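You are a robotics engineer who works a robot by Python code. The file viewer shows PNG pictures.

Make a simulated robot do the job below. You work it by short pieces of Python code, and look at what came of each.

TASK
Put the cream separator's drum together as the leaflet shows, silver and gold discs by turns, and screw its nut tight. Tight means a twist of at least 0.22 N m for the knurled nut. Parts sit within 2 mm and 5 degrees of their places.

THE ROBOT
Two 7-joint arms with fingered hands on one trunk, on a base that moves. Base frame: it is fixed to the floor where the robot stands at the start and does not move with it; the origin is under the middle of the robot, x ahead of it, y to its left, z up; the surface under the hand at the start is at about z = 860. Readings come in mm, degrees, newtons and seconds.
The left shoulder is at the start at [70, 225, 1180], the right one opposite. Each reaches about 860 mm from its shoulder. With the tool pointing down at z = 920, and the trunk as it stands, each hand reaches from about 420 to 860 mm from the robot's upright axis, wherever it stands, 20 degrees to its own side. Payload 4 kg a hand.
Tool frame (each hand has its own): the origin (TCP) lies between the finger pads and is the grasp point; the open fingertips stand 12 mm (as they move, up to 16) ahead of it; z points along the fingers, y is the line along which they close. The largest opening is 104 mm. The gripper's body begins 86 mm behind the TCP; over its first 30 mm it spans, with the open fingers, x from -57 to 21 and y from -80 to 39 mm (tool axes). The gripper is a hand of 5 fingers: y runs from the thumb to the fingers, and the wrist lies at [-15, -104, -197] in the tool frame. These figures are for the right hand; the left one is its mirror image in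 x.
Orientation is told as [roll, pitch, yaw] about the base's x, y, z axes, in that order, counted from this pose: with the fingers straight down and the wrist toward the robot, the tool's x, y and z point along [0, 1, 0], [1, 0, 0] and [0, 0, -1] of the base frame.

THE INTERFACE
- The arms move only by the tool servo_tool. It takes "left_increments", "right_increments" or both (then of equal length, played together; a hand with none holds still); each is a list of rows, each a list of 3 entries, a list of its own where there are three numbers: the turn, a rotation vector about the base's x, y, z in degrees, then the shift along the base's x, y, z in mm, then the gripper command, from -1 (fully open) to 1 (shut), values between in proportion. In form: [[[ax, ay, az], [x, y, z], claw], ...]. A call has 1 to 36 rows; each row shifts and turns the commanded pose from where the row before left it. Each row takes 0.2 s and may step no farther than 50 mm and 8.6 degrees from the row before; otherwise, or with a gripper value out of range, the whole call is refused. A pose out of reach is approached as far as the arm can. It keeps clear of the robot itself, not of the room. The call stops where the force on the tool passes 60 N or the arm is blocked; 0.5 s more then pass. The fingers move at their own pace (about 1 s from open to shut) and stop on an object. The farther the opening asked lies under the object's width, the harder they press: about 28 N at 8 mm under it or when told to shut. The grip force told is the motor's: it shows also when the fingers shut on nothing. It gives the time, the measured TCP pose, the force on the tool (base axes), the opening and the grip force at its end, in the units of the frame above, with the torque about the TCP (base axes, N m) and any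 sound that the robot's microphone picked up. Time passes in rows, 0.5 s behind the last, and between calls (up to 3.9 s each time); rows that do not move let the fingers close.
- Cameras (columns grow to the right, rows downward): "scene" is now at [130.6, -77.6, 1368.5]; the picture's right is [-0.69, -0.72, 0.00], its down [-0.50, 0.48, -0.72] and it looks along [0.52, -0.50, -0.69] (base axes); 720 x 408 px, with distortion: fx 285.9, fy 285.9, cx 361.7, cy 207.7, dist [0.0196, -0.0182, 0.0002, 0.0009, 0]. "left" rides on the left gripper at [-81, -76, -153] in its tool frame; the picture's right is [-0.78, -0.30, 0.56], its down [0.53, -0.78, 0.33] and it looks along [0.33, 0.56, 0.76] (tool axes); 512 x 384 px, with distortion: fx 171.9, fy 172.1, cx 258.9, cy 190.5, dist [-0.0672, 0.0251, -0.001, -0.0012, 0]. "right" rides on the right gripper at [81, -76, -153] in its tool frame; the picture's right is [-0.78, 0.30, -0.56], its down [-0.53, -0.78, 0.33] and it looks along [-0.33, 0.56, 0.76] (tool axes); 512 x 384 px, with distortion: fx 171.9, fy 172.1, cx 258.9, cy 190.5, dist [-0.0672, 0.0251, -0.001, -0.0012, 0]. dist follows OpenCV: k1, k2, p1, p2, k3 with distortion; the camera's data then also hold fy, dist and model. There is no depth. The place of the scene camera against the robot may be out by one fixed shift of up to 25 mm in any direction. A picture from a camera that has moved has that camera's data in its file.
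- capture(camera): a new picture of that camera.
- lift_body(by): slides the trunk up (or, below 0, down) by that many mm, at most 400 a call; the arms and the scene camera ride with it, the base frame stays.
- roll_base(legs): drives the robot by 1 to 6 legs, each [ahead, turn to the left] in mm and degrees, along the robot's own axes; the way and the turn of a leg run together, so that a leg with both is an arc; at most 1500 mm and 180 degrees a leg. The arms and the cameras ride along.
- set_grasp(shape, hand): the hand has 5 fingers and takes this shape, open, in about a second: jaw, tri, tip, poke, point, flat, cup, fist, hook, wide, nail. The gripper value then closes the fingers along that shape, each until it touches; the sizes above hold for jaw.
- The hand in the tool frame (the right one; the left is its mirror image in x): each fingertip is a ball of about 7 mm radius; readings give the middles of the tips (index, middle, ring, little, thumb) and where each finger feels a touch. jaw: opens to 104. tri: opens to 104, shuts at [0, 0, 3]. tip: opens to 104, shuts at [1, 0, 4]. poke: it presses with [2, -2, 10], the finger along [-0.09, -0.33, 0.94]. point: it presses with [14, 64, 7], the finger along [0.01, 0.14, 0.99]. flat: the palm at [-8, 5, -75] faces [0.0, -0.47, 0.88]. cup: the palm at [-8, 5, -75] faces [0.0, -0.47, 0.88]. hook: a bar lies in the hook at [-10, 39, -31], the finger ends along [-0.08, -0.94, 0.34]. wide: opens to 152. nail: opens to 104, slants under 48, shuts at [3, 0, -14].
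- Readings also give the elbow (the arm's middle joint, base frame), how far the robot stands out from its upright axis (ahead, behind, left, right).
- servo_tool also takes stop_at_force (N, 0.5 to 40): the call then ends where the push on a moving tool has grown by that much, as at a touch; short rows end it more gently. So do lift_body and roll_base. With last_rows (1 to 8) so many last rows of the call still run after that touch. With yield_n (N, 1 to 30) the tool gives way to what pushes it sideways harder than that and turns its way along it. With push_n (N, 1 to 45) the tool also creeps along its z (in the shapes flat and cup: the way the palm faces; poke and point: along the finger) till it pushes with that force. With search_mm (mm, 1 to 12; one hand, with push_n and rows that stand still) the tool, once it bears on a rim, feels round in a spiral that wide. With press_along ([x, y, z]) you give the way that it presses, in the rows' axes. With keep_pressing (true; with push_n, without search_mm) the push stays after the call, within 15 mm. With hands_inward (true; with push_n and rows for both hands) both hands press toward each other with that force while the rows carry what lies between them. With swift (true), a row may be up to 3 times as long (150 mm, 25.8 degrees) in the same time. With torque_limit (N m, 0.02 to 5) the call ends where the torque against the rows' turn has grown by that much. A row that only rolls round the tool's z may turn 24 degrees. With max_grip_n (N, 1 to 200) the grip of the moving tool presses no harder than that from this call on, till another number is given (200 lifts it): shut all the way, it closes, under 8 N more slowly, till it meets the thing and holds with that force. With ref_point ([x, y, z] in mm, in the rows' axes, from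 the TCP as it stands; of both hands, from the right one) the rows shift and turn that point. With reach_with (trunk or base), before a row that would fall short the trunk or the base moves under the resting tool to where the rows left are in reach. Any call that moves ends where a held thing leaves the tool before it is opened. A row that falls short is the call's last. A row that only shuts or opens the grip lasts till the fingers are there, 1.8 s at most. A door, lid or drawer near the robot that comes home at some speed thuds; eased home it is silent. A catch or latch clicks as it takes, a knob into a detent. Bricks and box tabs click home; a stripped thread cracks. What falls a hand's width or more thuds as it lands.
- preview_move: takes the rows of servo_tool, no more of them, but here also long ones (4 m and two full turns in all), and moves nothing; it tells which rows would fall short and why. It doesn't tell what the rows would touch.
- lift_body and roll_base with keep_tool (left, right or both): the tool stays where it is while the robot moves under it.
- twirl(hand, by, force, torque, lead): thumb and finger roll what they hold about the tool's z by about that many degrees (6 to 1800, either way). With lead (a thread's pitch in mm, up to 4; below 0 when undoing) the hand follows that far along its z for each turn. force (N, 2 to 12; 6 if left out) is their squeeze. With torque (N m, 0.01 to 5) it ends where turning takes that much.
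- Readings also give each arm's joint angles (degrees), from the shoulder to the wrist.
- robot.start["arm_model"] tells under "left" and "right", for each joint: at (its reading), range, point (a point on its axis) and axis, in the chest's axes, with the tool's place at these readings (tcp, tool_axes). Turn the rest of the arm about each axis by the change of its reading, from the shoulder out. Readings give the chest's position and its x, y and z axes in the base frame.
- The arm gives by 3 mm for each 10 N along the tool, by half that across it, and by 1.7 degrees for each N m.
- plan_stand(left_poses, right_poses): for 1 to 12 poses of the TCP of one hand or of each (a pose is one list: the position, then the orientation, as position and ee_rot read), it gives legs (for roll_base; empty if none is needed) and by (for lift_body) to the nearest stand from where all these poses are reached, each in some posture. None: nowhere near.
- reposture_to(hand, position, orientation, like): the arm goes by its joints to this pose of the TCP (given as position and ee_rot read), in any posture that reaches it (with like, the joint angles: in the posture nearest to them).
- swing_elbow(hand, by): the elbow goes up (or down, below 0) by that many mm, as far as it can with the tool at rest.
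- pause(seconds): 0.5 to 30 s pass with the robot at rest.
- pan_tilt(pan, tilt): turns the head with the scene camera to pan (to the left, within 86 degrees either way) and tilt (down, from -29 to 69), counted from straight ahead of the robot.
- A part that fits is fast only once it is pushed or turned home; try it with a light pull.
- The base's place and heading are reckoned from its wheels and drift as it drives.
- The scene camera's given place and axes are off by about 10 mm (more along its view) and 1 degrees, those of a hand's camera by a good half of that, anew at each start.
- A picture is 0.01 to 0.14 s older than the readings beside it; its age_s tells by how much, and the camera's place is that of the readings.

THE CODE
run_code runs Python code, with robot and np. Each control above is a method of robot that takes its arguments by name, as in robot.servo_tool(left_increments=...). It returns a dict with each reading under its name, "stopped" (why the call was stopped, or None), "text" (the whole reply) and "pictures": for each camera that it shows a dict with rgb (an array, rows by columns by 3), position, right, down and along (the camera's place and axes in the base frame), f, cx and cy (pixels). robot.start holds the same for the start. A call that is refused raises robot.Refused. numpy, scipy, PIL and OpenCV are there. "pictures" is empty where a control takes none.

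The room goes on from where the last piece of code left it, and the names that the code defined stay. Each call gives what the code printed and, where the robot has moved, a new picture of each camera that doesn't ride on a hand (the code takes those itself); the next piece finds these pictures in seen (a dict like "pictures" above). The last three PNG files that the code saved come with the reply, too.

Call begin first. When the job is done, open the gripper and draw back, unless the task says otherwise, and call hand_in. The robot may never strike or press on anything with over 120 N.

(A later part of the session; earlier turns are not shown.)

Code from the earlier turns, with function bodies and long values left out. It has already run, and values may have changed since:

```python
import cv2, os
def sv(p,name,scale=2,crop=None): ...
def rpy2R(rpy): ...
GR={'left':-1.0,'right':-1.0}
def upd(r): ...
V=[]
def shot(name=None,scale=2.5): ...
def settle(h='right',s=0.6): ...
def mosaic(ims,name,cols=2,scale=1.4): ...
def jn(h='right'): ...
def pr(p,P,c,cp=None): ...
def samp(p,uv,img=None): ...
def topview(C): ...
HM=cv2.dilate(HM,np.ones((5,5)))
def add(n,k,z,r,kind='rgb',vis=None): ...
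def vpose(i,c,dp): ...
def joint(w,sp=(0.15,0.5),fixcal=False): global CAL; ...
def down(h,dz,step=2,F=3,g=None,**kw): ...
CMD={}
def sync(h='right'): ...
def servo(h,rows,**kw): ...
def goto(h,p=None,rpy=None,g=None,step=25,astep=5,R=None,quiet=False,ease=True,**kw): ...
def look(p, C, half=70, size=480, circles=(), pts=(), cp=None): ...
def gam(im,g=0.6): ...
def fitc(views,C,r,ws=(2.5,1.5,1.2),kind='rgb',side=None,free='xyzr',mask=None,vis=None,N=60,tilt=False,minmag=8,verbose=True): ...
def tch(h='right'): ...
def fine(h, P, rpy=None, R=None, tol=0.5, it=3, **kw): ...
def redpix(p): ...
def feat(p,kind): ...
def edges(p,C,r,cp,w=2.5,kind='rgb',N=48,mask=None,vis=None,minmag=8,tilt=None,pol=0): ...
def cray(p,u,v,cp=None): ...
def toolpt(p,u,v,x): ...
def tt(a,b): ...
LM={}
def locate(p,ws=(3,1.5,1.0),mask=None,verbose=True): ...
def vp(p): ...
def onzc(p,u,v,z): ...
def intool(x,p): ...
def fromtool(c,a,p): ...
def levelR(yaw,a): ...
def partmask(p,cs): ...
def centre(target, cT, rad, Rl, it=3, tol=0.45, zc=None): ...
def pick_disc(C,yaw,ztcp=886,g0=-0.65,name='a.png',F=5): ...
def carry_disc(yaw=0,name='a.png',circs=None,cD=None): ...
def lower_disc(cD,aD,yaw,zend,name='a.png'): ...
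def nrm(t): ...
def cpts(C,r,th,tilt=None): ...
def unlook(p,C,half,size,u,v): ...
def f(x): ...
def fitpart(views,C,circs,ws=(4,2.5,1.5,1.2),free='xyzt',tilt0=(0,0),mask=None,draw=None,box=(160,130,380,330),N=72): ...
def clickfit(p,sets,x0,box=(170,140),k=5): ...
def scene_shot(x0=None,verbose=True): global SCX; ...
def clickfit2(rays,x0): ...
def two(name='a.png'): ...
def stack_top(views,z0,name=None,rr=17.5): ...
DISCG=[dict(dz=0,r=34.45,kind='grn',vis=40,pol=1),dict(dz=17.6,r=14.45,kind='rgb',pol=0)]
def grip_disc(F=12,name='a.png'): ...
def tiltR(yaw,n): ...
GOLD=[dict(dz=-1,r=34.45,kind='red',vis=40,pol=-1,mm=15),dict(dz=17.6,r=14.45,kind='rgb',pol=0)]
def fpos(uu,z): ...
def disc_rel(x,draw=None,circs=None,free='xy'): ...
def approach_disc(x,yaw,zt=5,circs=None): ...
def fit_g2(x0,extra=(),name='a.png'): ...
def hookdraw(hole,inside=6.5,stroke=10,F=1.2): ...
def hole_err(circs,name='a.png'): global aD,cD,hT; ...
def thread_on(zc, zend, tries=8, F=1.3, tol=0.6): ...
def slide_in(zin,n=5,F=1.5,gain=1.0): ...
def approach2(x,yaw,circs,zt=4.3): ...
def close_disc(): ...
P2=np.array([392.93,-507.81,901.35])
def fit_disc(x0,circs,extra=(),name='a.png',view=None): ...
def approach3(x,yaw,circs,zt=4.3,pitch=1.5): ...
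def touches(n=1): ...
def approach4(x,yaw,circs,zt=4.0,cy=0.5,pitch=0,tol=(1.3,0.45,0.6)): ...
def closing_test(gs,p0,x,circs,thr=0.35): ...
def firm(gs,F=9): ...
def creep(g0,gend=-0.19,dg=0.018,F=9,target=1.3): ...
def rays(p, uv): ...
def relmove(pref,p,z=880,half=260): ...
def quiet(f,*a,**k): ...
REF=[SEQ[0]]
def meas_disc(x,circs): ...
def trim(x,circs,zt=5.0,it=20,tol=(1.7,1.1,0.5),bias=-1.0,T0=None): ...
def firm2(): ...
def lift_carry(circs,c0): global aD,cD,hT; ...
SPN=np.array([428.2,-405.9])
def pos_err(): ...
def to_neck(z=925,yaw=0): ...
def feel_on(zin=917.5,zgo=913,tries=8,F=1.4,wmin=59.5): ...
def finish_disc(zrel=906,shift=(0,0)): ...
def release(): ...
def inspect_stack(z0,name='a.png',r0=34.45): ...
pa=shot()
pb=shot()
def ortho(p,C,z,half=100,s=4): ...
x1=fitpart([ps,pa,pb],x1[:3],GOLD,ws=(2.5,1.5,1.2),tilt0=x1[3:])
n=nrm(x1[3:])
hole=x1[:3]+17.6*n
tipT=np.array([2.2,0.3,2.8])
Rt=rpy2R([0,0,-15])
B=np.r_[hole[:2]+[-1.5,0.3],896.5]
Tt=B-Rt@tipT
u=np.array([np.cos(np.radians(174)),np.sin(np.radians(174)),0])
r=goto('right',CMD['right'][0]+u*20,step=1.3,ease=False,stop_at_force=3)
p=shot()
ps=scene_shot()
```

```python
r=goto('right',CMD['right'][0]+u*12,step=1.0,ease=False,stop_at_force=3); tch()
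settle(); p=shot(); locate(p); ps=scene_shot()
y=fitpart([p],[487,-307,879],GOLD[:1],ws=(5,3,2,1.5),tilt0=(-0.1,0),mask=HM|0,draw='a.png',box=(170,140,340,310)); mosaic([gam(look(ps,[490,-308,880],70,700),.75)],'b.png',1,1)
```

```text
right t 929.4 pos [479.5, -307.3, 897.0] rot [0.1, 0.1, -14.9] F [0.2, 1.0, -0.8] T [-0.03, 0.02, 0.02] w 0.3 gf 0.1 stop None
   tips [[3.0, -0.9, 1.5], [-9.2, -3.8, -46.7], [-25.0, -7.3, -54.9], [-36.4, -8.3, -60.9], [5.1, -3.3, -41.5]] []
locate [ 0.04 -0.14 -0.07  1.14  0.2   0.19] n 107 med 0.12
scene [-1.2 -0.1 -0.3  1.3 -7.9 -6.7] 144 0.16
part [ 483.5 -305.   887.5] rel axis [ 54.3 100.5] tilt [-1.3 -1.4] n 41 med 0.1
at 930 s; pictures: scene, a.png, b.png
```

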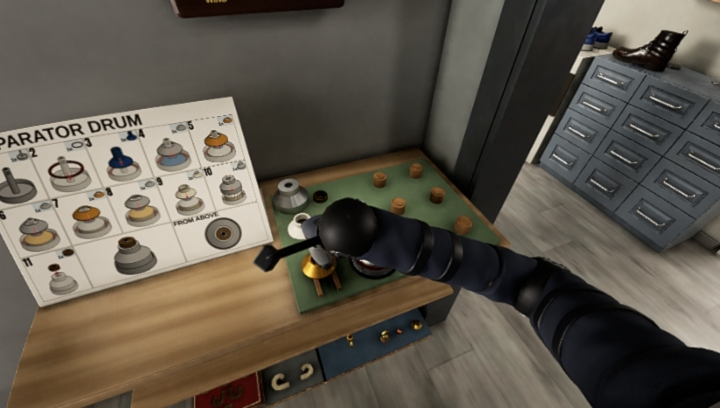

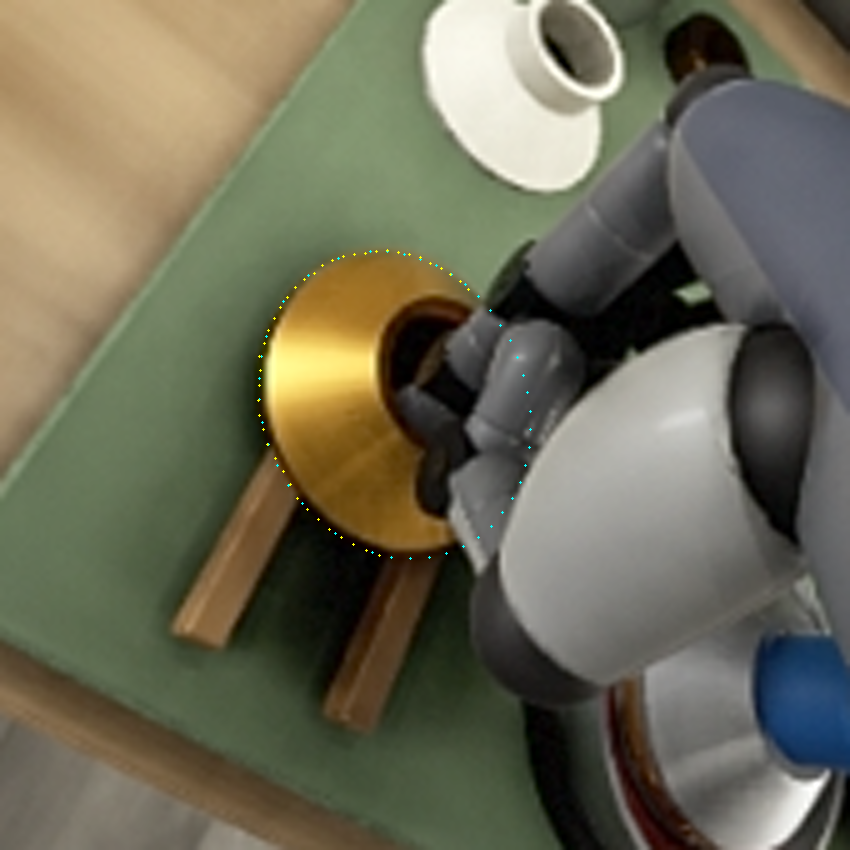

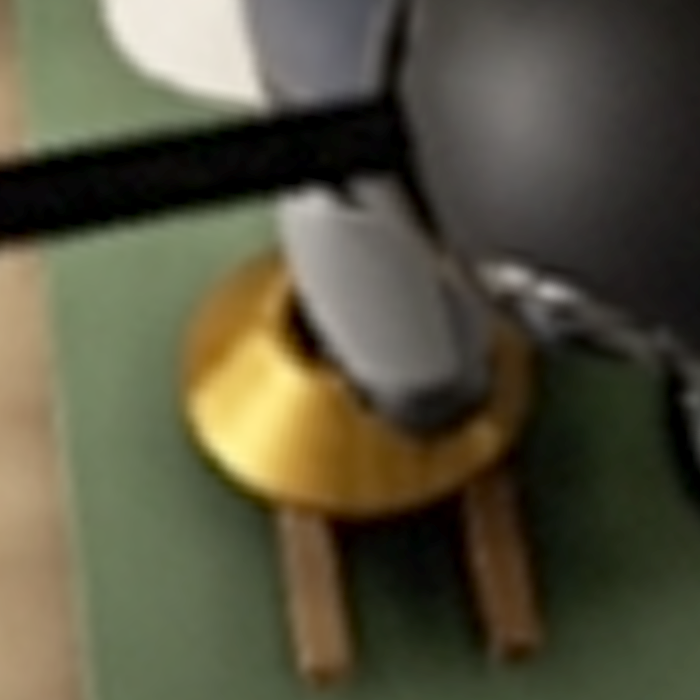

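```python
r=goto('right',CMD['right'][0]+np.array([-9,0.3,0.8]),step=1.0,ease=False,stop_at_force=3); tch()
goto('right',CMD['right'][0]+np.array([5,0,0]),step=1.5,ease=False,quiet=True)
goto('right',CMD['right'][0]+np.array([0,0,25]),step=4,quiet=True)
goto('right',[CMD['right'][0][0],CMD['right'][0][1],985],step=15,quiet=True)
goto('right',[490,-365,985],[0,0,0],step=15,quiet=True); settle(); pa=shot(); locate(pa)
goto('right',[525,-360,985],[0,0,0],step=15,quiet=True); settle(); pb=shot(); locate(pb)
ps=scene_shot()
x1=fitpart([ps,pa,pb],[478,-307,882],GOLD,ws=(4,2.5,1.5,1.2),draw='b.png',box=(110,150,310,350))
mosaic([ortho(q,x1,880.5,half=70,s=5) for q in (pa,pb)],'a.png',2,1)
```

```text
right t 932.5 pos [468.9, -309.2, 899.3] rot [0.0, 0.1, -14.9] F [-0.1, 0.3, -0.4] T [-0.01, 0.01, 0.02] w 0.3 gf 0.1 stop None
   tips [[3.0, -1.9, 1.6], [-9.2, -3.8, -46.7], [-25.0, -7.3, -54.9], [-36.4, -8.3, -60.9], [5.1, -3.3, -41.5]] []
locate [-0.01 -0.15 -0.1   1.85 -0.66  1.22] n 176 med 0.13
locate [ 0.03 -0.05  0.02  1.18 -0.22 -0.42] n 176 med 0.13
scene [-1.2  0.4 -0.3  6.4 -8.7 -3.6] 188 0.23
part [ 477.3 -306.1  881.3] rel axis [48.1 99.4] tilt [0.6 0.5] n 371 med 0.19
at 943 s; pictures: scene, b.png, a.png
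```

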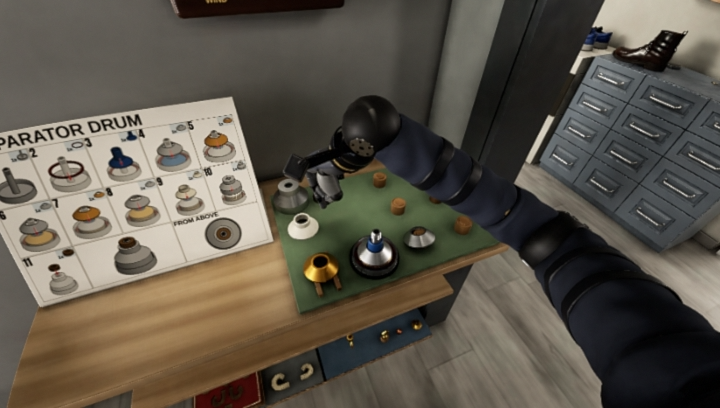

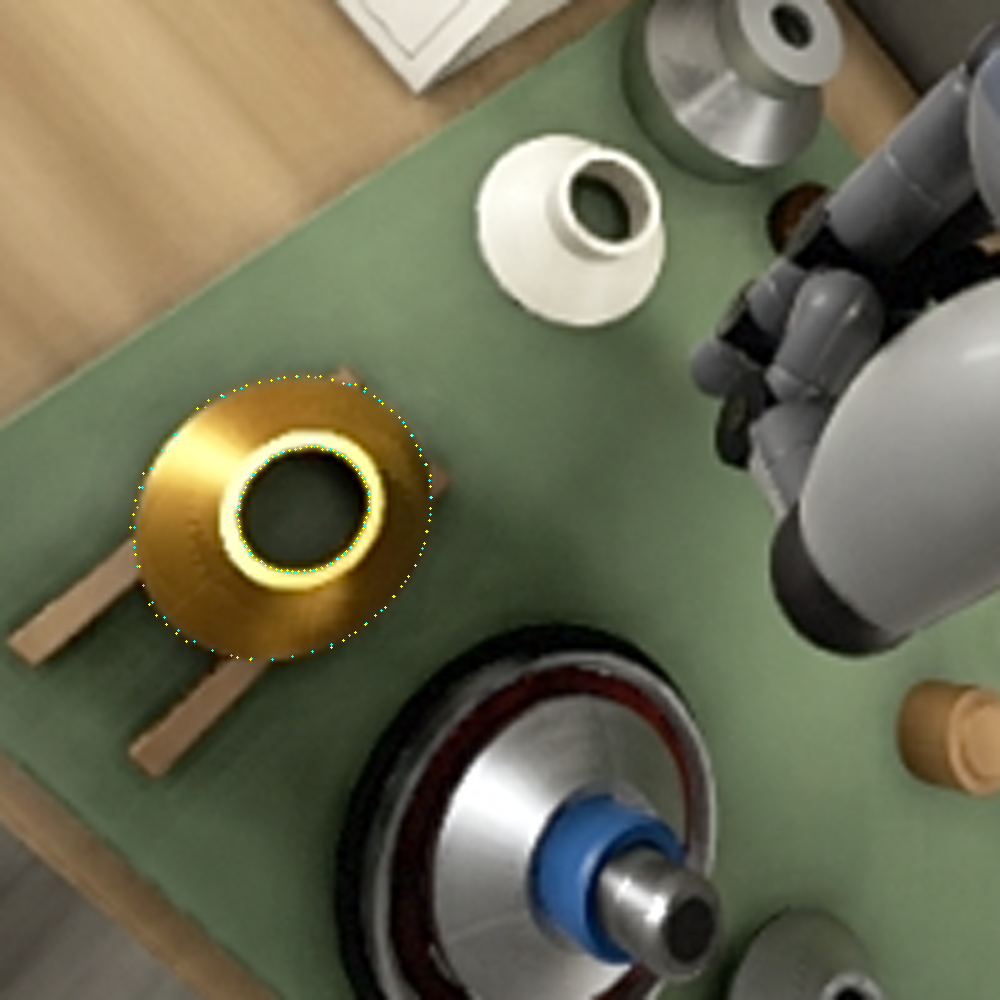

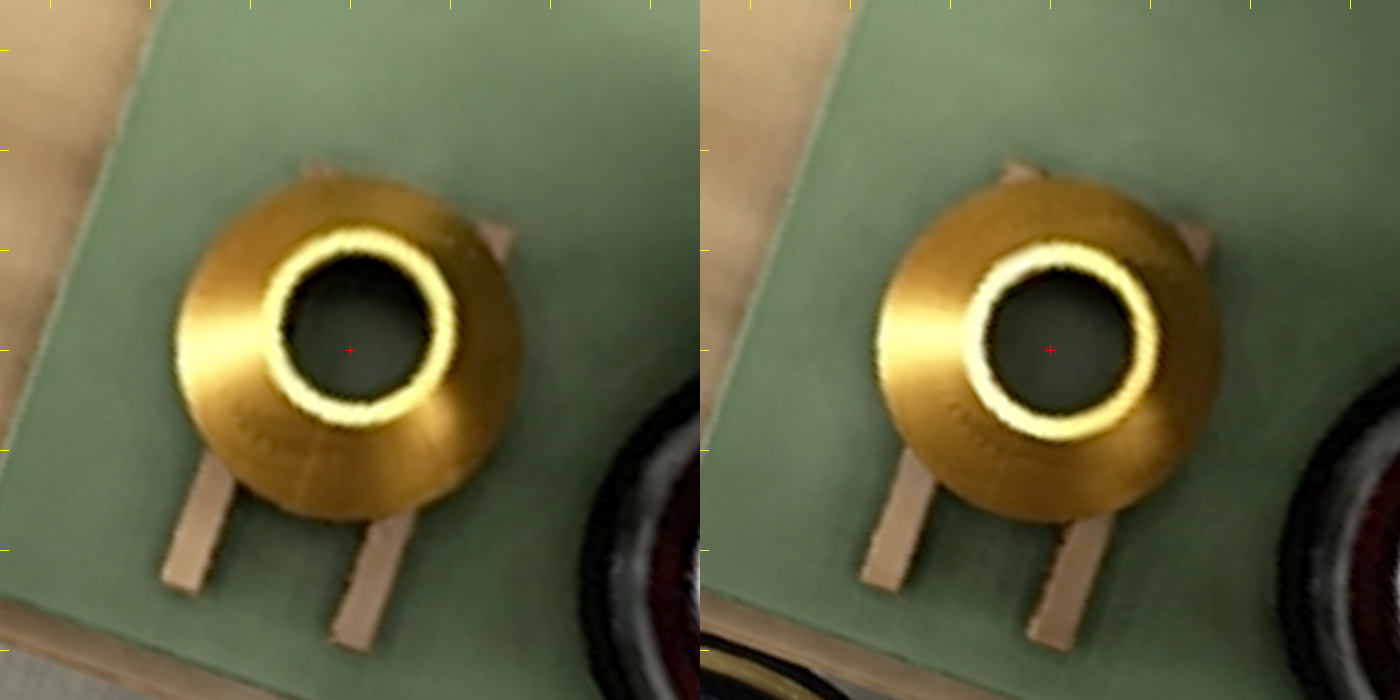

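```python
PG=P2.copy()
goto('right',[450,-480,990],[0,0,0],step=18,quiet=True); goto('right',[415,-540,985],[0,0,0],step=18,quiet=True)
y2,hole2=fit_disc(np.r_[396,-508,884,-0.33,-0.03],DISCG,name='b.png')
pa=hookdraw(hole2)
y2,hole2=fit_disc(np.r_[394.5,-508,884.5,-0.15,0],DISCG,[pa])
```

```text
part [ 398.8 -509.5  882.2] rel axis [ -30.4 -104. ] tilt [-19.1  -1.6] n 204 med 0.19
hole [11.6, -1.2, -2.5] tilt 19.2 az 5.0
right t 957.2 pos [396.4, -510.7, 911.6] rot [0.2, 0.0, -6.2] F [0.3, -0.3, 1.9] T [0.03, 0.02, 0.03] w 0.3 gf 0.1 stop stopped in row 13 (right hand): the force on the tool changed by as much as was asked; the commanded pose now lies on the row's line, as far along as the tool got
   tips [[3.0, -1.9, 1.6], [-9.2, -3.8, -46.7], [-25.0, -7.3, -54.9], [-36.4, -8.3, -60.9], [5.1, -3.3, -41.5]] ['right_touch: [[4.9, 1.4, 10.2], -, -, -, -]']
right t 959.9 pos [386.3, -509.7, 912.9] rot [0.2, 0.1, -6.3] F [0.1, -0.8, 1.1] T [0.0, 0.0, 0.02] w 0.3 gf 0.0 stop None
   tips [[3.1, 0.1, 3.4], [-9.2, -3.8, -46.7], [-25.0, -7.3, -54.9], [-36.4, -8.3, -60.9], [5.1, -3.3, -41.5]] []
part [ 395.6 -509.4  883.8] rel axis [ -33.6 -103.9] tilt [-12.6  -1.9] n 318 med 0.25
hole [6.5, -1.0, -0.4] tilt 12.7 az 9.0
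at 965 s; pictures: scene, b.png, a.png
```

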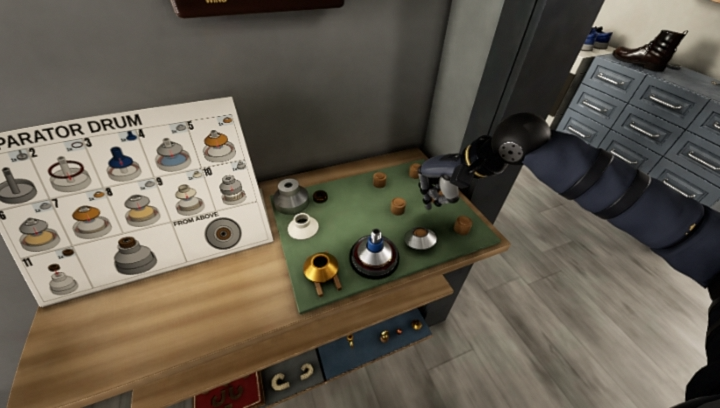

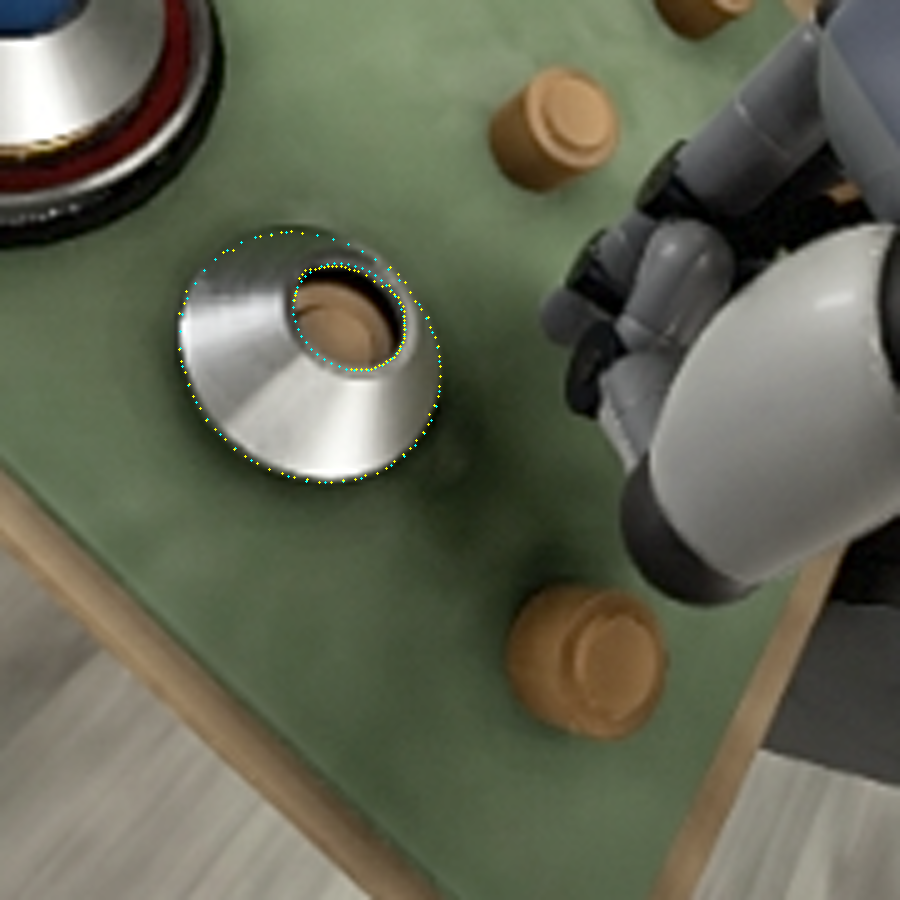

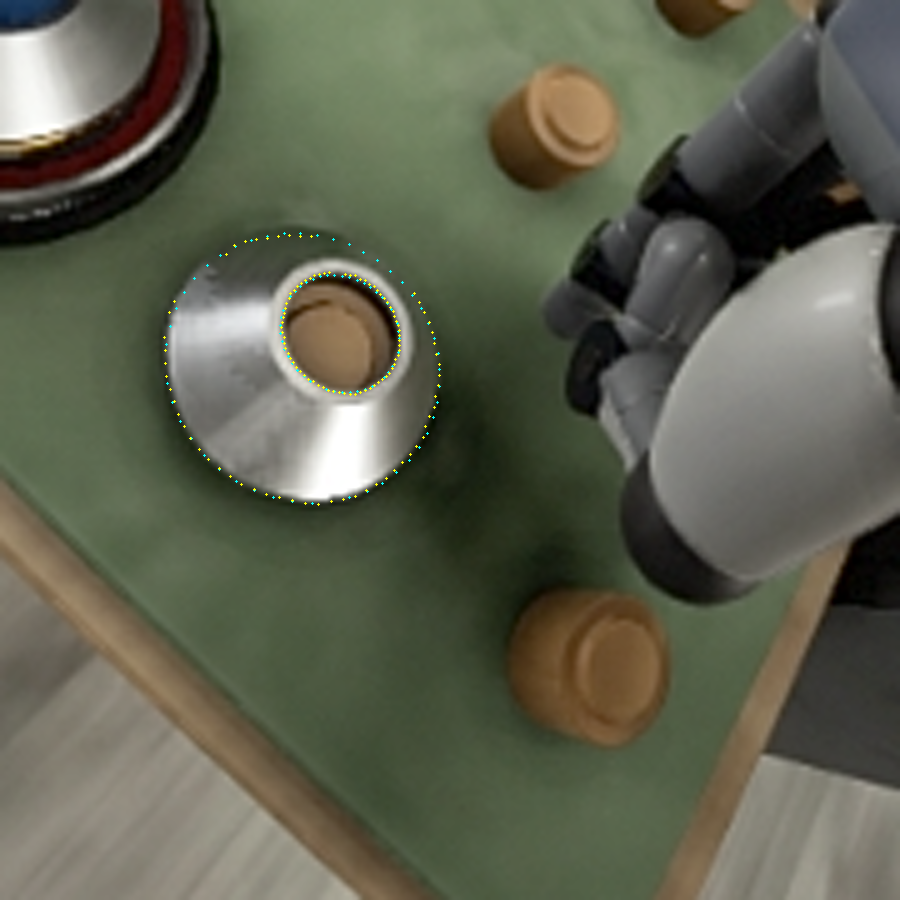

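```python
for k in range(2):
    pa=hookdraw(np.r_[PG[:2]+0.85*np.linalg.norm((hole2-PG)[:2])*np.array([1,0.03]),hole2[2]],inside=6.5,stroke=11,F=1.5)
    y2,hole2=fit_disc(np.r_[394,-508,884.0,y2[3]*0.4,0],DISCG,[pa])
    if np.linalg.norm(y2[3:])<0.055: break
```

```text
right t 972.1 pos [391.8, -511.4, 912.5] rot [0.1, 0.0, 0.4] F [0.4, 0.6, 0.6] T [0.03, 0.0, -0.01] w 0.3 gf 0.1 stop stopped in row 11 (right hand): the force on the tool changed by as much as was asked; the commanded pose now lies on the row's line, as far along as the tool got
   tips [[2.2, -0.2, 2.8], [-9.2, -3.8, -46.7], [-25.0, -7.3, -54.9], [-36.4, -8.3, -60.9], [5.1, -3.3, -41.5]] ['right_touch: [[5.6, 3.8, 11.3], -, -, -, -]']
right t 975.1 pos [380.9, -510.2, 911.8] rot [0.1, 0.0, 0.4] F [1.3, 0.6, 1.7] T [0.02, 0.01, -0.02] w 0.3 gf 0.0 stop None
   tips [[1.3, 1.2, 3.0], [-9.2, -3.8, -46.7], [-25.0, -7.3, -54.9], [-36.4, -8.3, -60.9], [5.1, -3.3, -41.5]] ['right_touch: [[2.1, 0.2, 8.4], -, -, -, -]']
part [ 395.1 -509.4  882.5] rel axis [ -34.1 -103.9] tilt [-5.7 -1.6] n 308 med 0.27
hole [3.9, -1.1, -1.4] tilt 5.9 az 16.0
right t 986.7 pos [387.8, -512.0, 911.0] rot [-0.2, 0.1, 0.1] F [1.0, -0.1, 0.3] T [-0.02, 0.01, 0.0] w 0.3 gf 0.0 stop stopped in row 11 (right hand): the force on the tool changed by as much as was asked; the commanded pose now lies on the row's line, as far along as the tool got
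   tips [[1.2, -0.6, 3.4], [-9.2, -3.8, -46.7], [-25.0, -7.3, -54.9], [-36.4, -8.3, -60.9], [5.1, -3.3, -41.5]] []
right t 989.6 pos [378.6, -510.7, 912.1] rot [-0.2, -0.1, 0.1] F [1.5, 0.0, 1.4] T [0.0, -0.05, 0.02] w 0.3 gf 0.0 stop None
   tips [[2.4, 1.7, 3.2], [-9.2, -3.8, -46.7], [-25.0, -7.3, -54.9], [-36.4, -8.3, -60.9], [5.1, -3.3, -41.5]] ['right_touch: [[0.3, 1.9, 9.1], -, -, -, -]']
part [ 394.3 -508.7  885.5] rel axis [ -34.8 -103.2] tilt [-6.  -0.5] n 336 med 0.19
hole [3.3, -0.7, 1.6] tilt 6.0 az 5.0
at 995 s; pictures: scene, a.png
```

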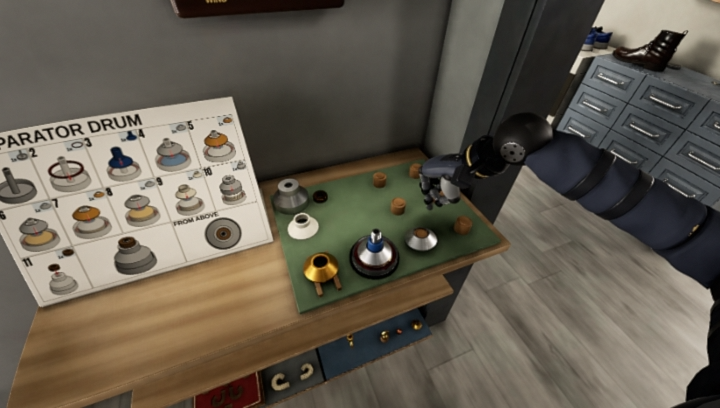

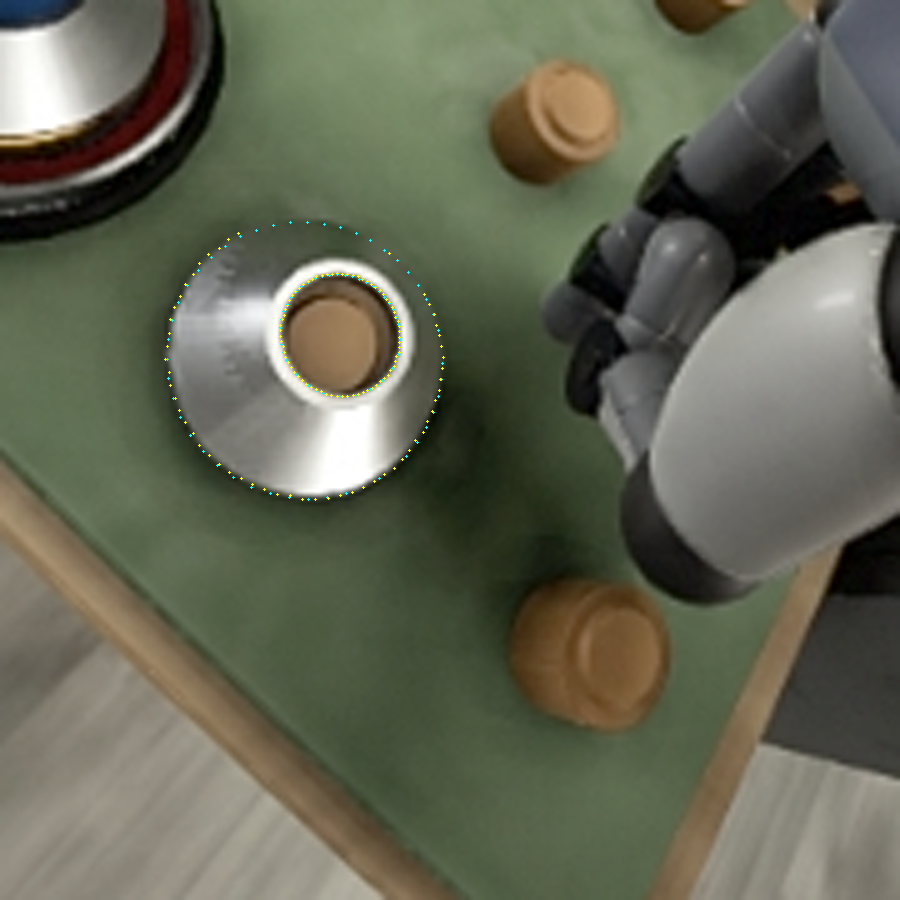

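```python
for k in range(2):
    pa=hookdraw(np.r_[PG[:2]+[3.0,0.0],hole2[2]],inside=7.5,stroke=14,F=2.2)
    y2,hole2=fit_disc(np.r_[394,-508,884.0,y2[3]*0.4,0],DISCG,[pa])
    if np.linalg.norm(y2[3:])<0.05: break
```

```text
right t 1001.5 pos [389.7, -509.1, 910.8] rot [-0.1, 0.1, -0.4] F [0.3, 0.3, 0.6] T [0.03, -0.01, -0.02] w 0.3 gf 0.0 stop stopped in row 13 (right hand): the force on the tool changed by as much as was asked; the commanded pose now lies on the row's line, as far along as the tool got
   tips [[3.5, -0.8, 2.9], [-9.2, -3.8, -46.7], [-25.0, -7.3, -54.9], [-36.4, -8.3, -60.9], [5.1, -3.3, -41.5]] ['right_touch: [[6.0, 3.9, 10.7], -, -, -, -]']
right t 1005.2 pos [376.8, -509.6, 913.0] rot [-0.1, 0.0, -0.4] F [1.9, -0.3, 0.5] T [0.04, -0.04, 0.0] w 0.3 gf 0.1 stop None
   tips [[1.5, 1.6, 2.5], [-9.2, -3.8, -46.7], [-25.0, -7.3, -54.9], [-36.4, -8.3, -60.9], [5.1, -3.3, -41.5]] ['right_touch: [[-1.2, 2.9, 8.7], -, -, -, -]']
part [ 394.4 -509.   885. ] rel axis [ -34.8 -103.4] tilt [-6.6 -1.1] n 335 med 0.22
hole [3.5, -0.8, 1.2] tilt 6.7 az 10.0
right t 1017.3 pos [388.3, -509.5, 910.7] rot [0.0, 0.1, 0.2] F [-1.0, 0.8, 1.7] T [0.03, -0.02, -0.01] w 0.3 gf 0.0 stop stopped in row 12 (right hand): the force on the tool changed by as much as was asked; the commanded pose now lies on the row's line, as far along as the tool got
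   tips [[2.8, -1.1, 2.8], [-9.2, -3.8, -46.7], [-25.0, -7.3, -54.9], [-36.4, -8.3, -60.9], [5.1, -3.3, -41.5]] ['right_touch: [[5.0, 2.2, 10.7], -, -, -, -]']
right t 1021.2 pos [376.6, -509.4, 913.7] rot [0.0, -0.2, 0.2] F [4.6, -0.3, 1.8] T [0.04, -0.07, 0.02] w 0.3 gf 0.0 stop None
   tips [[2.6, 3.0, 4.0], [-9.2, -3.8, -46.7], [-25.0, -7.3, -54.9], [-36.4, -8.3, -60.9], [5.1, -3.3, -41.5]] ['right_touch: [[-1.8, 4.1, 10.2], -, -, -, -]']
part [ 394.6 -509.6  882.6] rel axis [ -34.5 -104.1] tilt [-1.5 -1.8] n 319 med 0.24
hole [2.2, -1.2, -1.2] tilt 2.4 az 49.0
at 1027 s; pictures: scene, a.png
```

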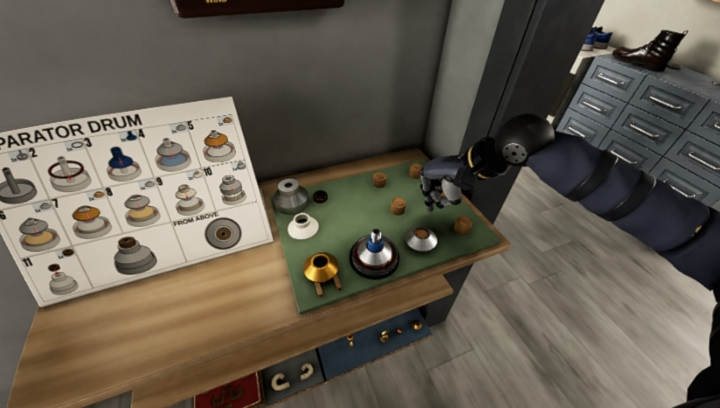

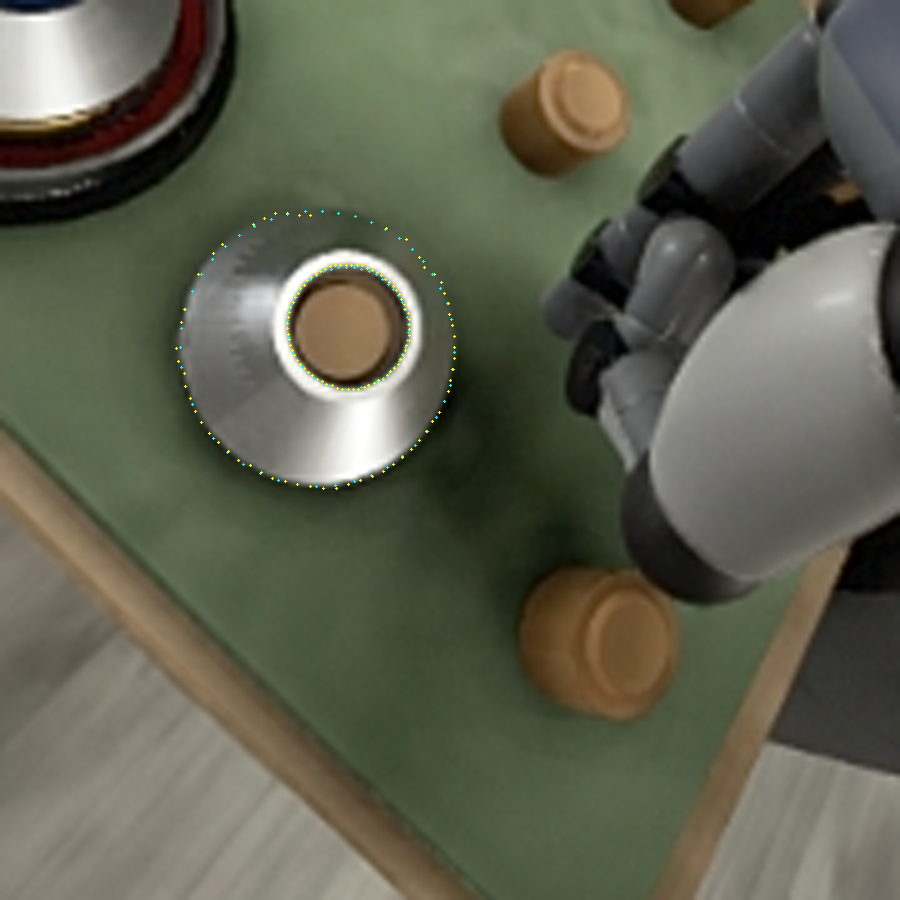

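```python
goto('right',[420,-535,990],[0,0,0],step=15,quiet=True)
r=robot.set_grasp(shape='tri',hand='right'); upd(r); sync(); GR['right']=-1
goto('right',[470,-420,995],[0,0,-10],g=-0.65,step=18,quiet=True); goto('right',[477,-306,990],[0,0,-20],g=-0.65,step=18,quiet=True)
x1[3:]=0
def approach5(x,yaw,circs,zt=4.9,cy=1.0,tol=(1.7,1.1,0.5)):
    R=tiltR(yaw,nrm(x[3:])); Tt=x[:3]-R@np.array([0,cy-0.6,zt])
    goto('right',np.r_[Tt[:2],CMD['right'][0][2]],R=R,g=-0.65,step=15,quiet=True)
    goto('right',Tt+[0,0,35],R=R,g=-0.65,step=15,quiet=True)
    goto('right',Tt+[0,0,7],R=R,step=6,stop_at_force=3,quiet=True)
    r=goto('right',Tt,step=1.5,stop_at_force=2.5); jn()
    if r['stopped']: return None,False
    servo('right',[[[0,0,0],[0,0,0],g] for g in (-0.6,-0.55,-0.55)])
    settle(); p=shot(); locate(p); REF[0]=p
    c,ok=trim(x,circs,zt,it=20,bias=-cy,tol=tol,T0=[CMD['right'][0]]*2); tch(); return c,ok
c,ok=approach5(x1,-20.5,GOLD,zt=4.9,cy=-1.2,tol=(1.2,1.1,0.5)); print(c,ok)
p0=V[-1]; y=fitpart([p0],x1[:3],GOLD,ws=(2,1.5,1.2),free='xyt',draw='a.png',box=(180,130,360,310)); print(intool(y,p0))
y=fitpart([p0],x1[:3],GOLD,ws=(2,1.5,1.2),free='xyzt'); print(intool(y,p0))
```

```text
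right t 1041.5 pos [480.1, -303.9, 887.8] rot [-0.3, 0.0, -20.7] F [-0.3, -0.5, 0.0] T [-0.03, -0.04, -0.01] w 85.3 gf 0.0 stop None
   q [54.1, 33.6, -68.4, 120.4, 27.9, -94.0, 71.2] elbow [194.8, -525.2, 1018.2] chest [54.1, -47.5, 1178.0]
locate [ 0.06 -0.14 -0.03  0.64  0.76  0.04] n 113 med 0.16
  in tool [-4.4 -2.2  6.5] e [-4.9 -1.   1.6] read z 887.8
  in tool [-0.7 -2.7  4.9] e [-1.2 -1.5 -0. ] read z 887.0
  in tool [-0.8 -2.8  4.9] e [-1.3 -1.6 -0. ] read z 887.0
  in tool [ 1.3 -0.9  2.1] e [ 0.8  0.3 -2.8] read z 884.8
  in tool [ 0.9 -4.3  5.8] e [ 0.4 -3.1  0.9] read z 887.4
  in tool [ 0.6 -1.8  7. ] e [ 0.1 -0.6  2.1] read z 888.9
  in tool [ 0.9 -0.7  4.2] e [ 0.4  0.5 -0.7] read z 886.5
  in tool [ 0.3 -0.9  5.6] e [-0.2  0.3  0.7] read z 887.4
  in tool [ 1.6 -2.2  2.8] e [ 1.1 -1.  -2.1] read z 885.8
  in tool [ 2.  -1.9  6. ] e [ 1.5 -0.7  1.1] read z 887.9
  in tool [ 1.8 -2.   5.7] e [ 1.3 -0.8  0.8] read z 887.6
  in tool [-0.3 -1.   2.8] e [-0.8  0.2 -2.1] read z 884.9
  in tool [-0.7 -2.8  4. ] e [-1.2 -1.6 -0.9] read z 885.9
  in tool [ 0.9 -1.1  3.2] e [ 0.4  0.1 -1.7] read z 886.1
  in tool [ 0.4 -1.5  6.4] e [-0.1 -0.3  1.5] read z 887.7
  in tool [-0.5 -2.1  4.4] e [-1.  -0.9 -0.5] read z 886.7
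  in tool [-0.5 -2.1  4.4] e [-1.  -0.9 -0.5] read z 886.7
   tips [[8.3, 47.5, 3.9], [-9.4, 46.8, 3.5], [-25.0, -7.3, -54.9], [-35.8, -8.1, -61.7], [0.4, -48.1, 3.0]] ['right_mean force: [0.3, 0.17, -0.44]']
[-0.53082801 -2.09623606  4.40392664] True
part [ 476.7 -305.9  881.3] rel axis [47.5 99.6] tilt [-1.2  2.2] n 56 med 0.14
(array([-0.14802147, -2.72688048,  4.39978642]), array([-0.0333667 ,  0.03595912, -0.99879608]))
part [ 479.9 -309.5  875.2] rel axis [50.7 96. ] tilt [ 4.5 -3.6] n 72 med 0.17
(array([-2.3402233 ,  1.52486856, 10.57216892]), array([ 0.02505518, -0.09163168, -0.99547771]))
at 1063 s; pictures: scene, a.png
```

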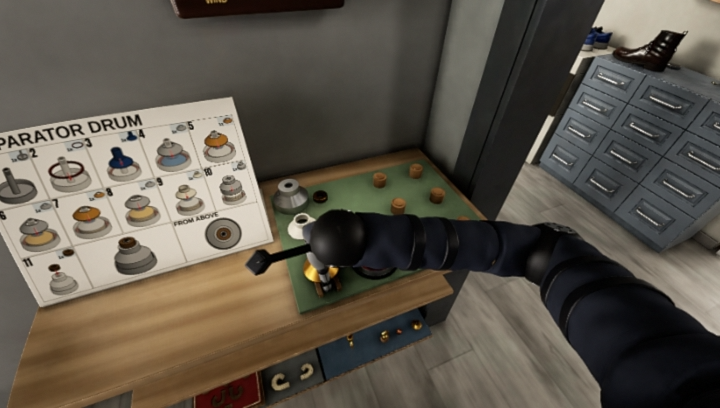

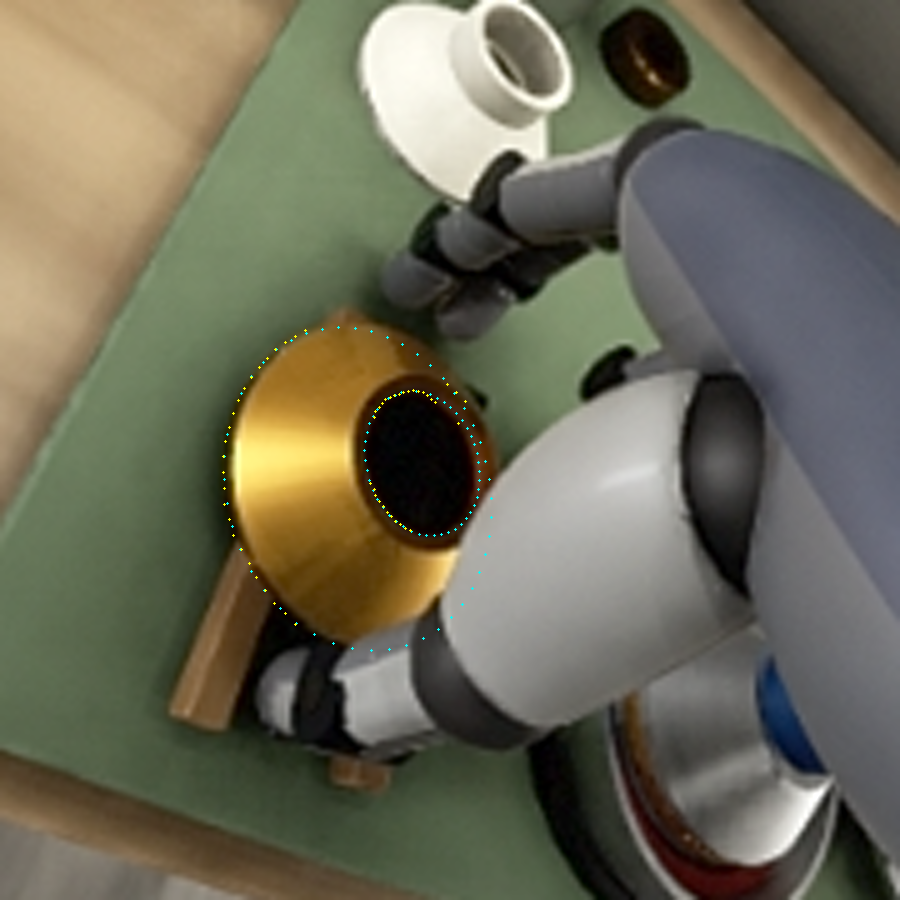

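```python
r=creep(-0.55,gend=-0.17,dg=0.018,F=3,target=1.0); print(touches(4)); tch()
p=shot(); mosaic([gam(q['rgb'][170:290,210:310],.75) for q in (p0,p)],'a.png',2,7)
```

```text
-0.262 67.1 0.0 None None
-0.244 64.2 1.6 [[7.0, 33.1, 4.5], [-6.7, 32.4, 3.9], None, None, [0.8, -32.4, 3.3]] None
[[  7.1  33.    4. ]
 [ -6.9  32.8   3.6]
 [ -0.  -33.9   3.3]]
   tips [[9.1, 37.6, 4.0], [-9.1, 39.5, 3.5], [-25.1, -6.9, -57.0], [-36.9, -8.5, -62.9], [0.4, -41.2, 2.5]] ['right_mean force: [0.4, -0.36, 0.1]', 'right_touch: [[7.3, 33.1, 4.1], [-7.0, 32.6, 4.0], -, -, [0.2, -33.7, 3.6]]']
at 1079 s; pictures: scene, a.png
```

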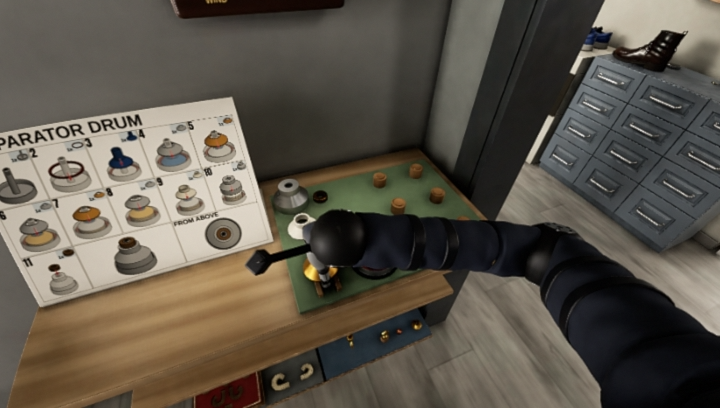

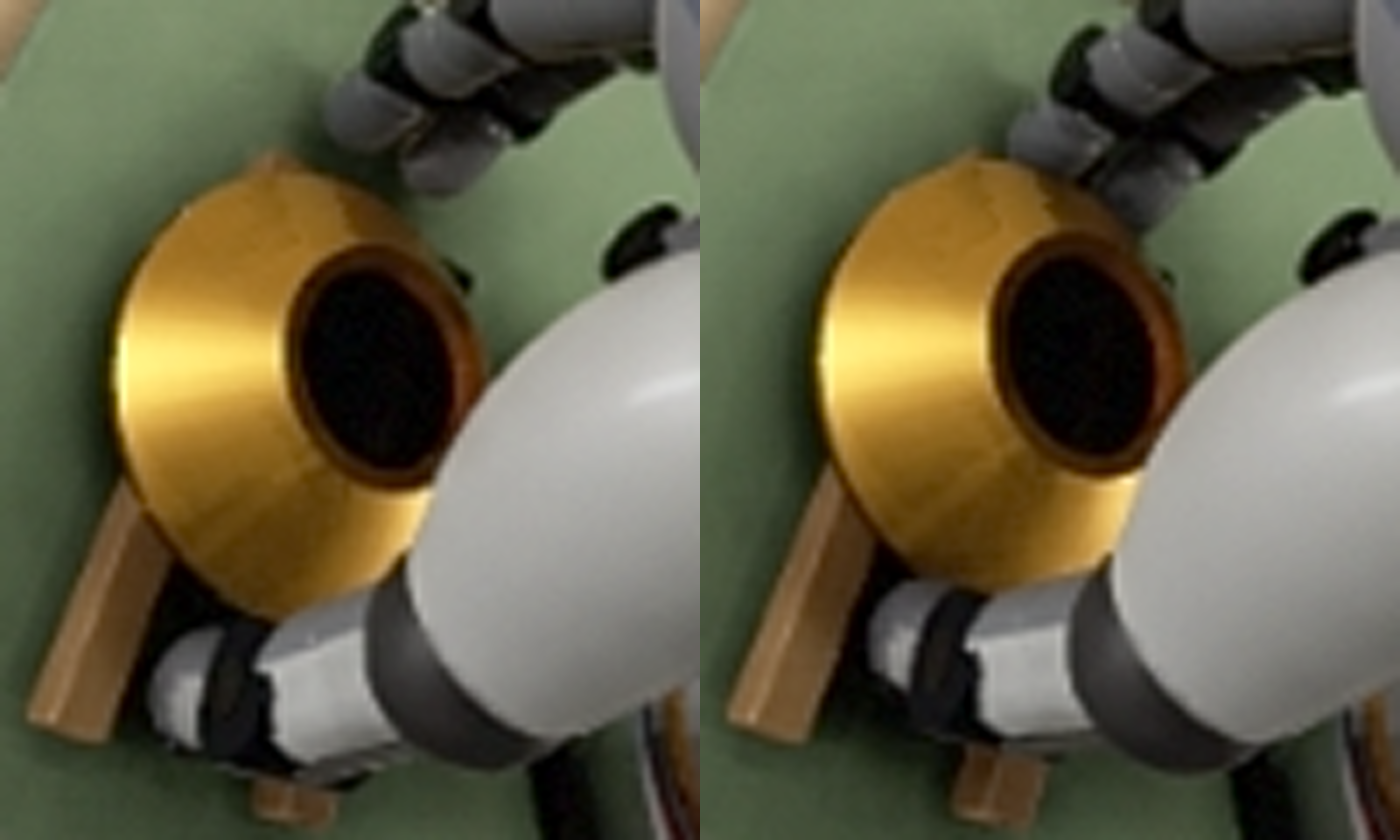

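```python
r=servo('right',[[[0,0,0],[0,0,0],-0.18]]*3,max_grip_n=4.5); print(r['right_gripper_width'],r['right_gripper_force'],r.get('right_touch'))
if r['right_gripper_width']>60 and firm2(): print(lift_carry(GOLD,[0.7,0,4.4]))
```

```text
62.7 4.0 [[7.7, 32.5, 3.5], [-6.6, 34.0, 3.9], None, None, [-0.1, -34.4, 3.2]]
-0.125 62.3 6.6 [[6.5, 32.9, 3.0], [-6.3, 33.5, 3.9], None, None, [0.5, -33.9, 2.3]] None
-0.05 61.7 9.0 [[6.5, 33.2, 4.0], [-8.2, 33.2, 3.4], None, None, [-0.7, -34.4, 3.2]] None
right t 1082.6 pos [477.5, -306.3, 894.1] rot [-0.4, -0.2, -20.7] F [0.1, -0.3, 0.3] T [-0.01, 0.0, 0.0] w 61.7 gf 8.2 stop None
   tips [[8.4, 37.1, 3.7], [-9.1, 38.1, 4.8], [-24.9, -5.5, -65.1], [-37.4, -6.5, -69.8], [-0.3, -39.3, 3.2]] ['right_touch: [[6.1, 33.3, 3.2], [-8.3, 32.7, 4.7], -, -, [1.0, -33.9, 2.9]]']
right t 1084.7 pos [477.8, -307.8, 920.8] rot [-0.4, -0.2, -20.7] F [-0.1, -0.5, 0.0] T [0.0, -0.03, 0.0] w 61.7 gf 8.9 stop None
   tips [[8.4, 37.1, 3.7], [-9.1, 38.1, 4.8], [-24.9, -5.5, -65.1], [-37.4, -6.5, -69.8], [-0.3, -39.3, 3.2]] ['right_touch: [[7.1, 33.0, 4.6], [-8.0, 33.3, 3.9], -, -, [0.6, -33.7, 3.4]]']
right t 1089.1 pos [428.7, -402.8, 975.2] rot [-0.4, -0.1, -0.5] F [-0.2, -0.1, -0.8] T [0.0, -0.01, 0.0] w 61.5 gf 8.4 stop None
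   tips [[8.4, 37.1, 3.7], [-9.1, 38.1, 4.8], [-24.9, -5.5, -65.1], [-37.4, -6.5, -69.8], [-0.3, -39.3, 3.2]] ['right_mean force: [0.11, -0.57, -0.45]', 'right_touch: [[6.4, 33.3, 4.5], [-8.2, 32.7, 4.4], -, -, [0.6, -34.0, 2.7]]']
   q [57.0, 59.1, -52.7, 127.8, 57.7, -78.0, 40.1] elbow [87.6, -595.1, 1090.1] chest [54.1, -47.4, 1178.6]
locate [ 0.02  0.03 -0.13 -0.81  0.13 -0.23] n 146 med 0.17
part [ 429.6 -403.8  970.5] rel axis [0.4 1.7] tilt [ 1.6 -3.7] n 62 med 0.18
[-1.3  1.5  4.4] [ 0.061 -0.03  -0.998] [ -0.29   1.02 -11.56]
True
at 1090 s; pictures: scene, a.png
```

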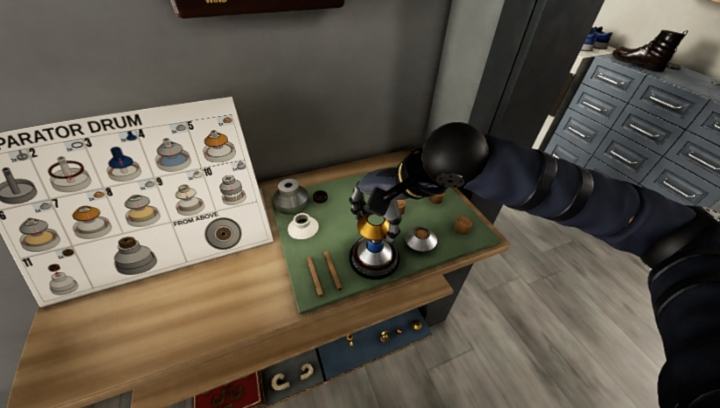

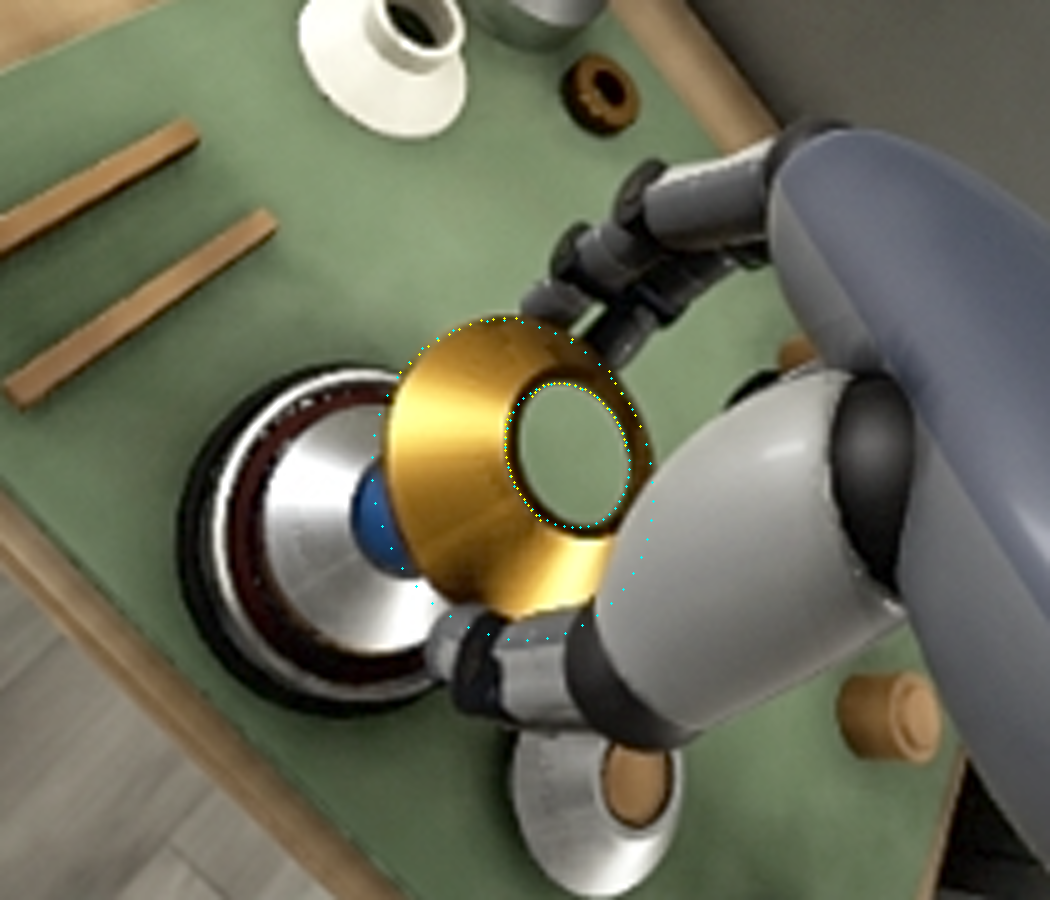

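```python
hT=np.array([-1.0,-0.9,-12.0])
to_neck(); res=feel_on(tries=10); print(res); tch(); sv(V[-1],'b.png',5,(170,140,340,310))
if res:
    e=SPN-(V[-1]['tcp_true']+V[-1]['Rt_true']@hT)[:2]
    if finish_disc(shift=e*0.4):
        release(); p,ps=inspect_stack(896)
```

```text
right t 1093.3 pos [429.5, -402.9, 928.8] rot [-0.2, 0.1, -0.5] F [0.2, 0.1, 0.5] T [0.0, -0.02, 0.0] w 62.0 gf 8.4 stop None
 try 0 err [ 0.5 -2.6] z 929.3 F [0.19, -0.37, -0.35] touch z [3.6, 3.3, None, None, 3.2]
 try 1 err [-0.3  0. ] z 919.6 F [-0.75, 0.06, 0.04] touch z [4.4, 3.7, None, None, 3.3]
 try 2 err [-0.5  0.7] z 920.2 F [-0.17, 0.06, -0.03] touch z [5.1, 4.5, None, None, 2.7]
 try 3 err [-1.4 -0.6] z 919.3 F [-1.22, -0.11, 0.46] touch z [5.0, 3.7, None, None, 2.6]
 try 4 err [ 0.1 -1.1] z 915.9 F [-0.49, -0.08, -0.04] touch z [3.9, 3.8, None, None, 3.6]
True
   tips [[9.5, 36.9, 3.9], [-9.2, 38.3, 3.7], [-24.9, -5.5, -65.1], [-37.4, -6.5, -69.8], [-0.3, -39.2, 2.6]] ['right_mean force: [-0.49, -0.08, -0.04]', 'right_touch: [[6.1, 32.2, 3.9], [-7.1, 32.7, 3.8], -, -, [0.3, -34.5, 3.6]]']
right t 1112.0 pos [429.1, -405.5, 905.6] rot [-0.3, 0.2, -0.4] F [-1.1, 0.8, 0.1] T [-0.02, 0.01, -0.01] w 62.7 gf 8.7 stop None
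[-0.1 -0.9] [ 429.1 -404.1  904.9]
   tips [[9.5, 36.9, 3.9], [-9.2, 38.3, 3.7], [-24.9, -5.5, -65.1], [-37.4, -6.5, -69.8], [0.2, -39.5, 2.7]] ['right_mean force: [-0.11, -0.61, -0.59]', 'right_touch: [[6.8, 33.3, 4.7], [-8.1, 33.0, 3.6], -, -, [0.0, -34.2, 3.0]]']
right t 1114.5 pos [429.2, -405.6, 905.8] rot [-0.3, 0.1, -0.4] F [0.2, -0.7, -0.3] T [-0.02, 0.01, 0.0] w 79.7 gf 0.0 stop None
locate [ 0.07  0.01  0.   -0.   -0.04 -0.08] n 188 med 0.13
scene [-1.2  0.2 -0.3  6.4 -8.5 -6.9] 188 0.17
at 1119 s; pictures: scene, b.png, a.png
```

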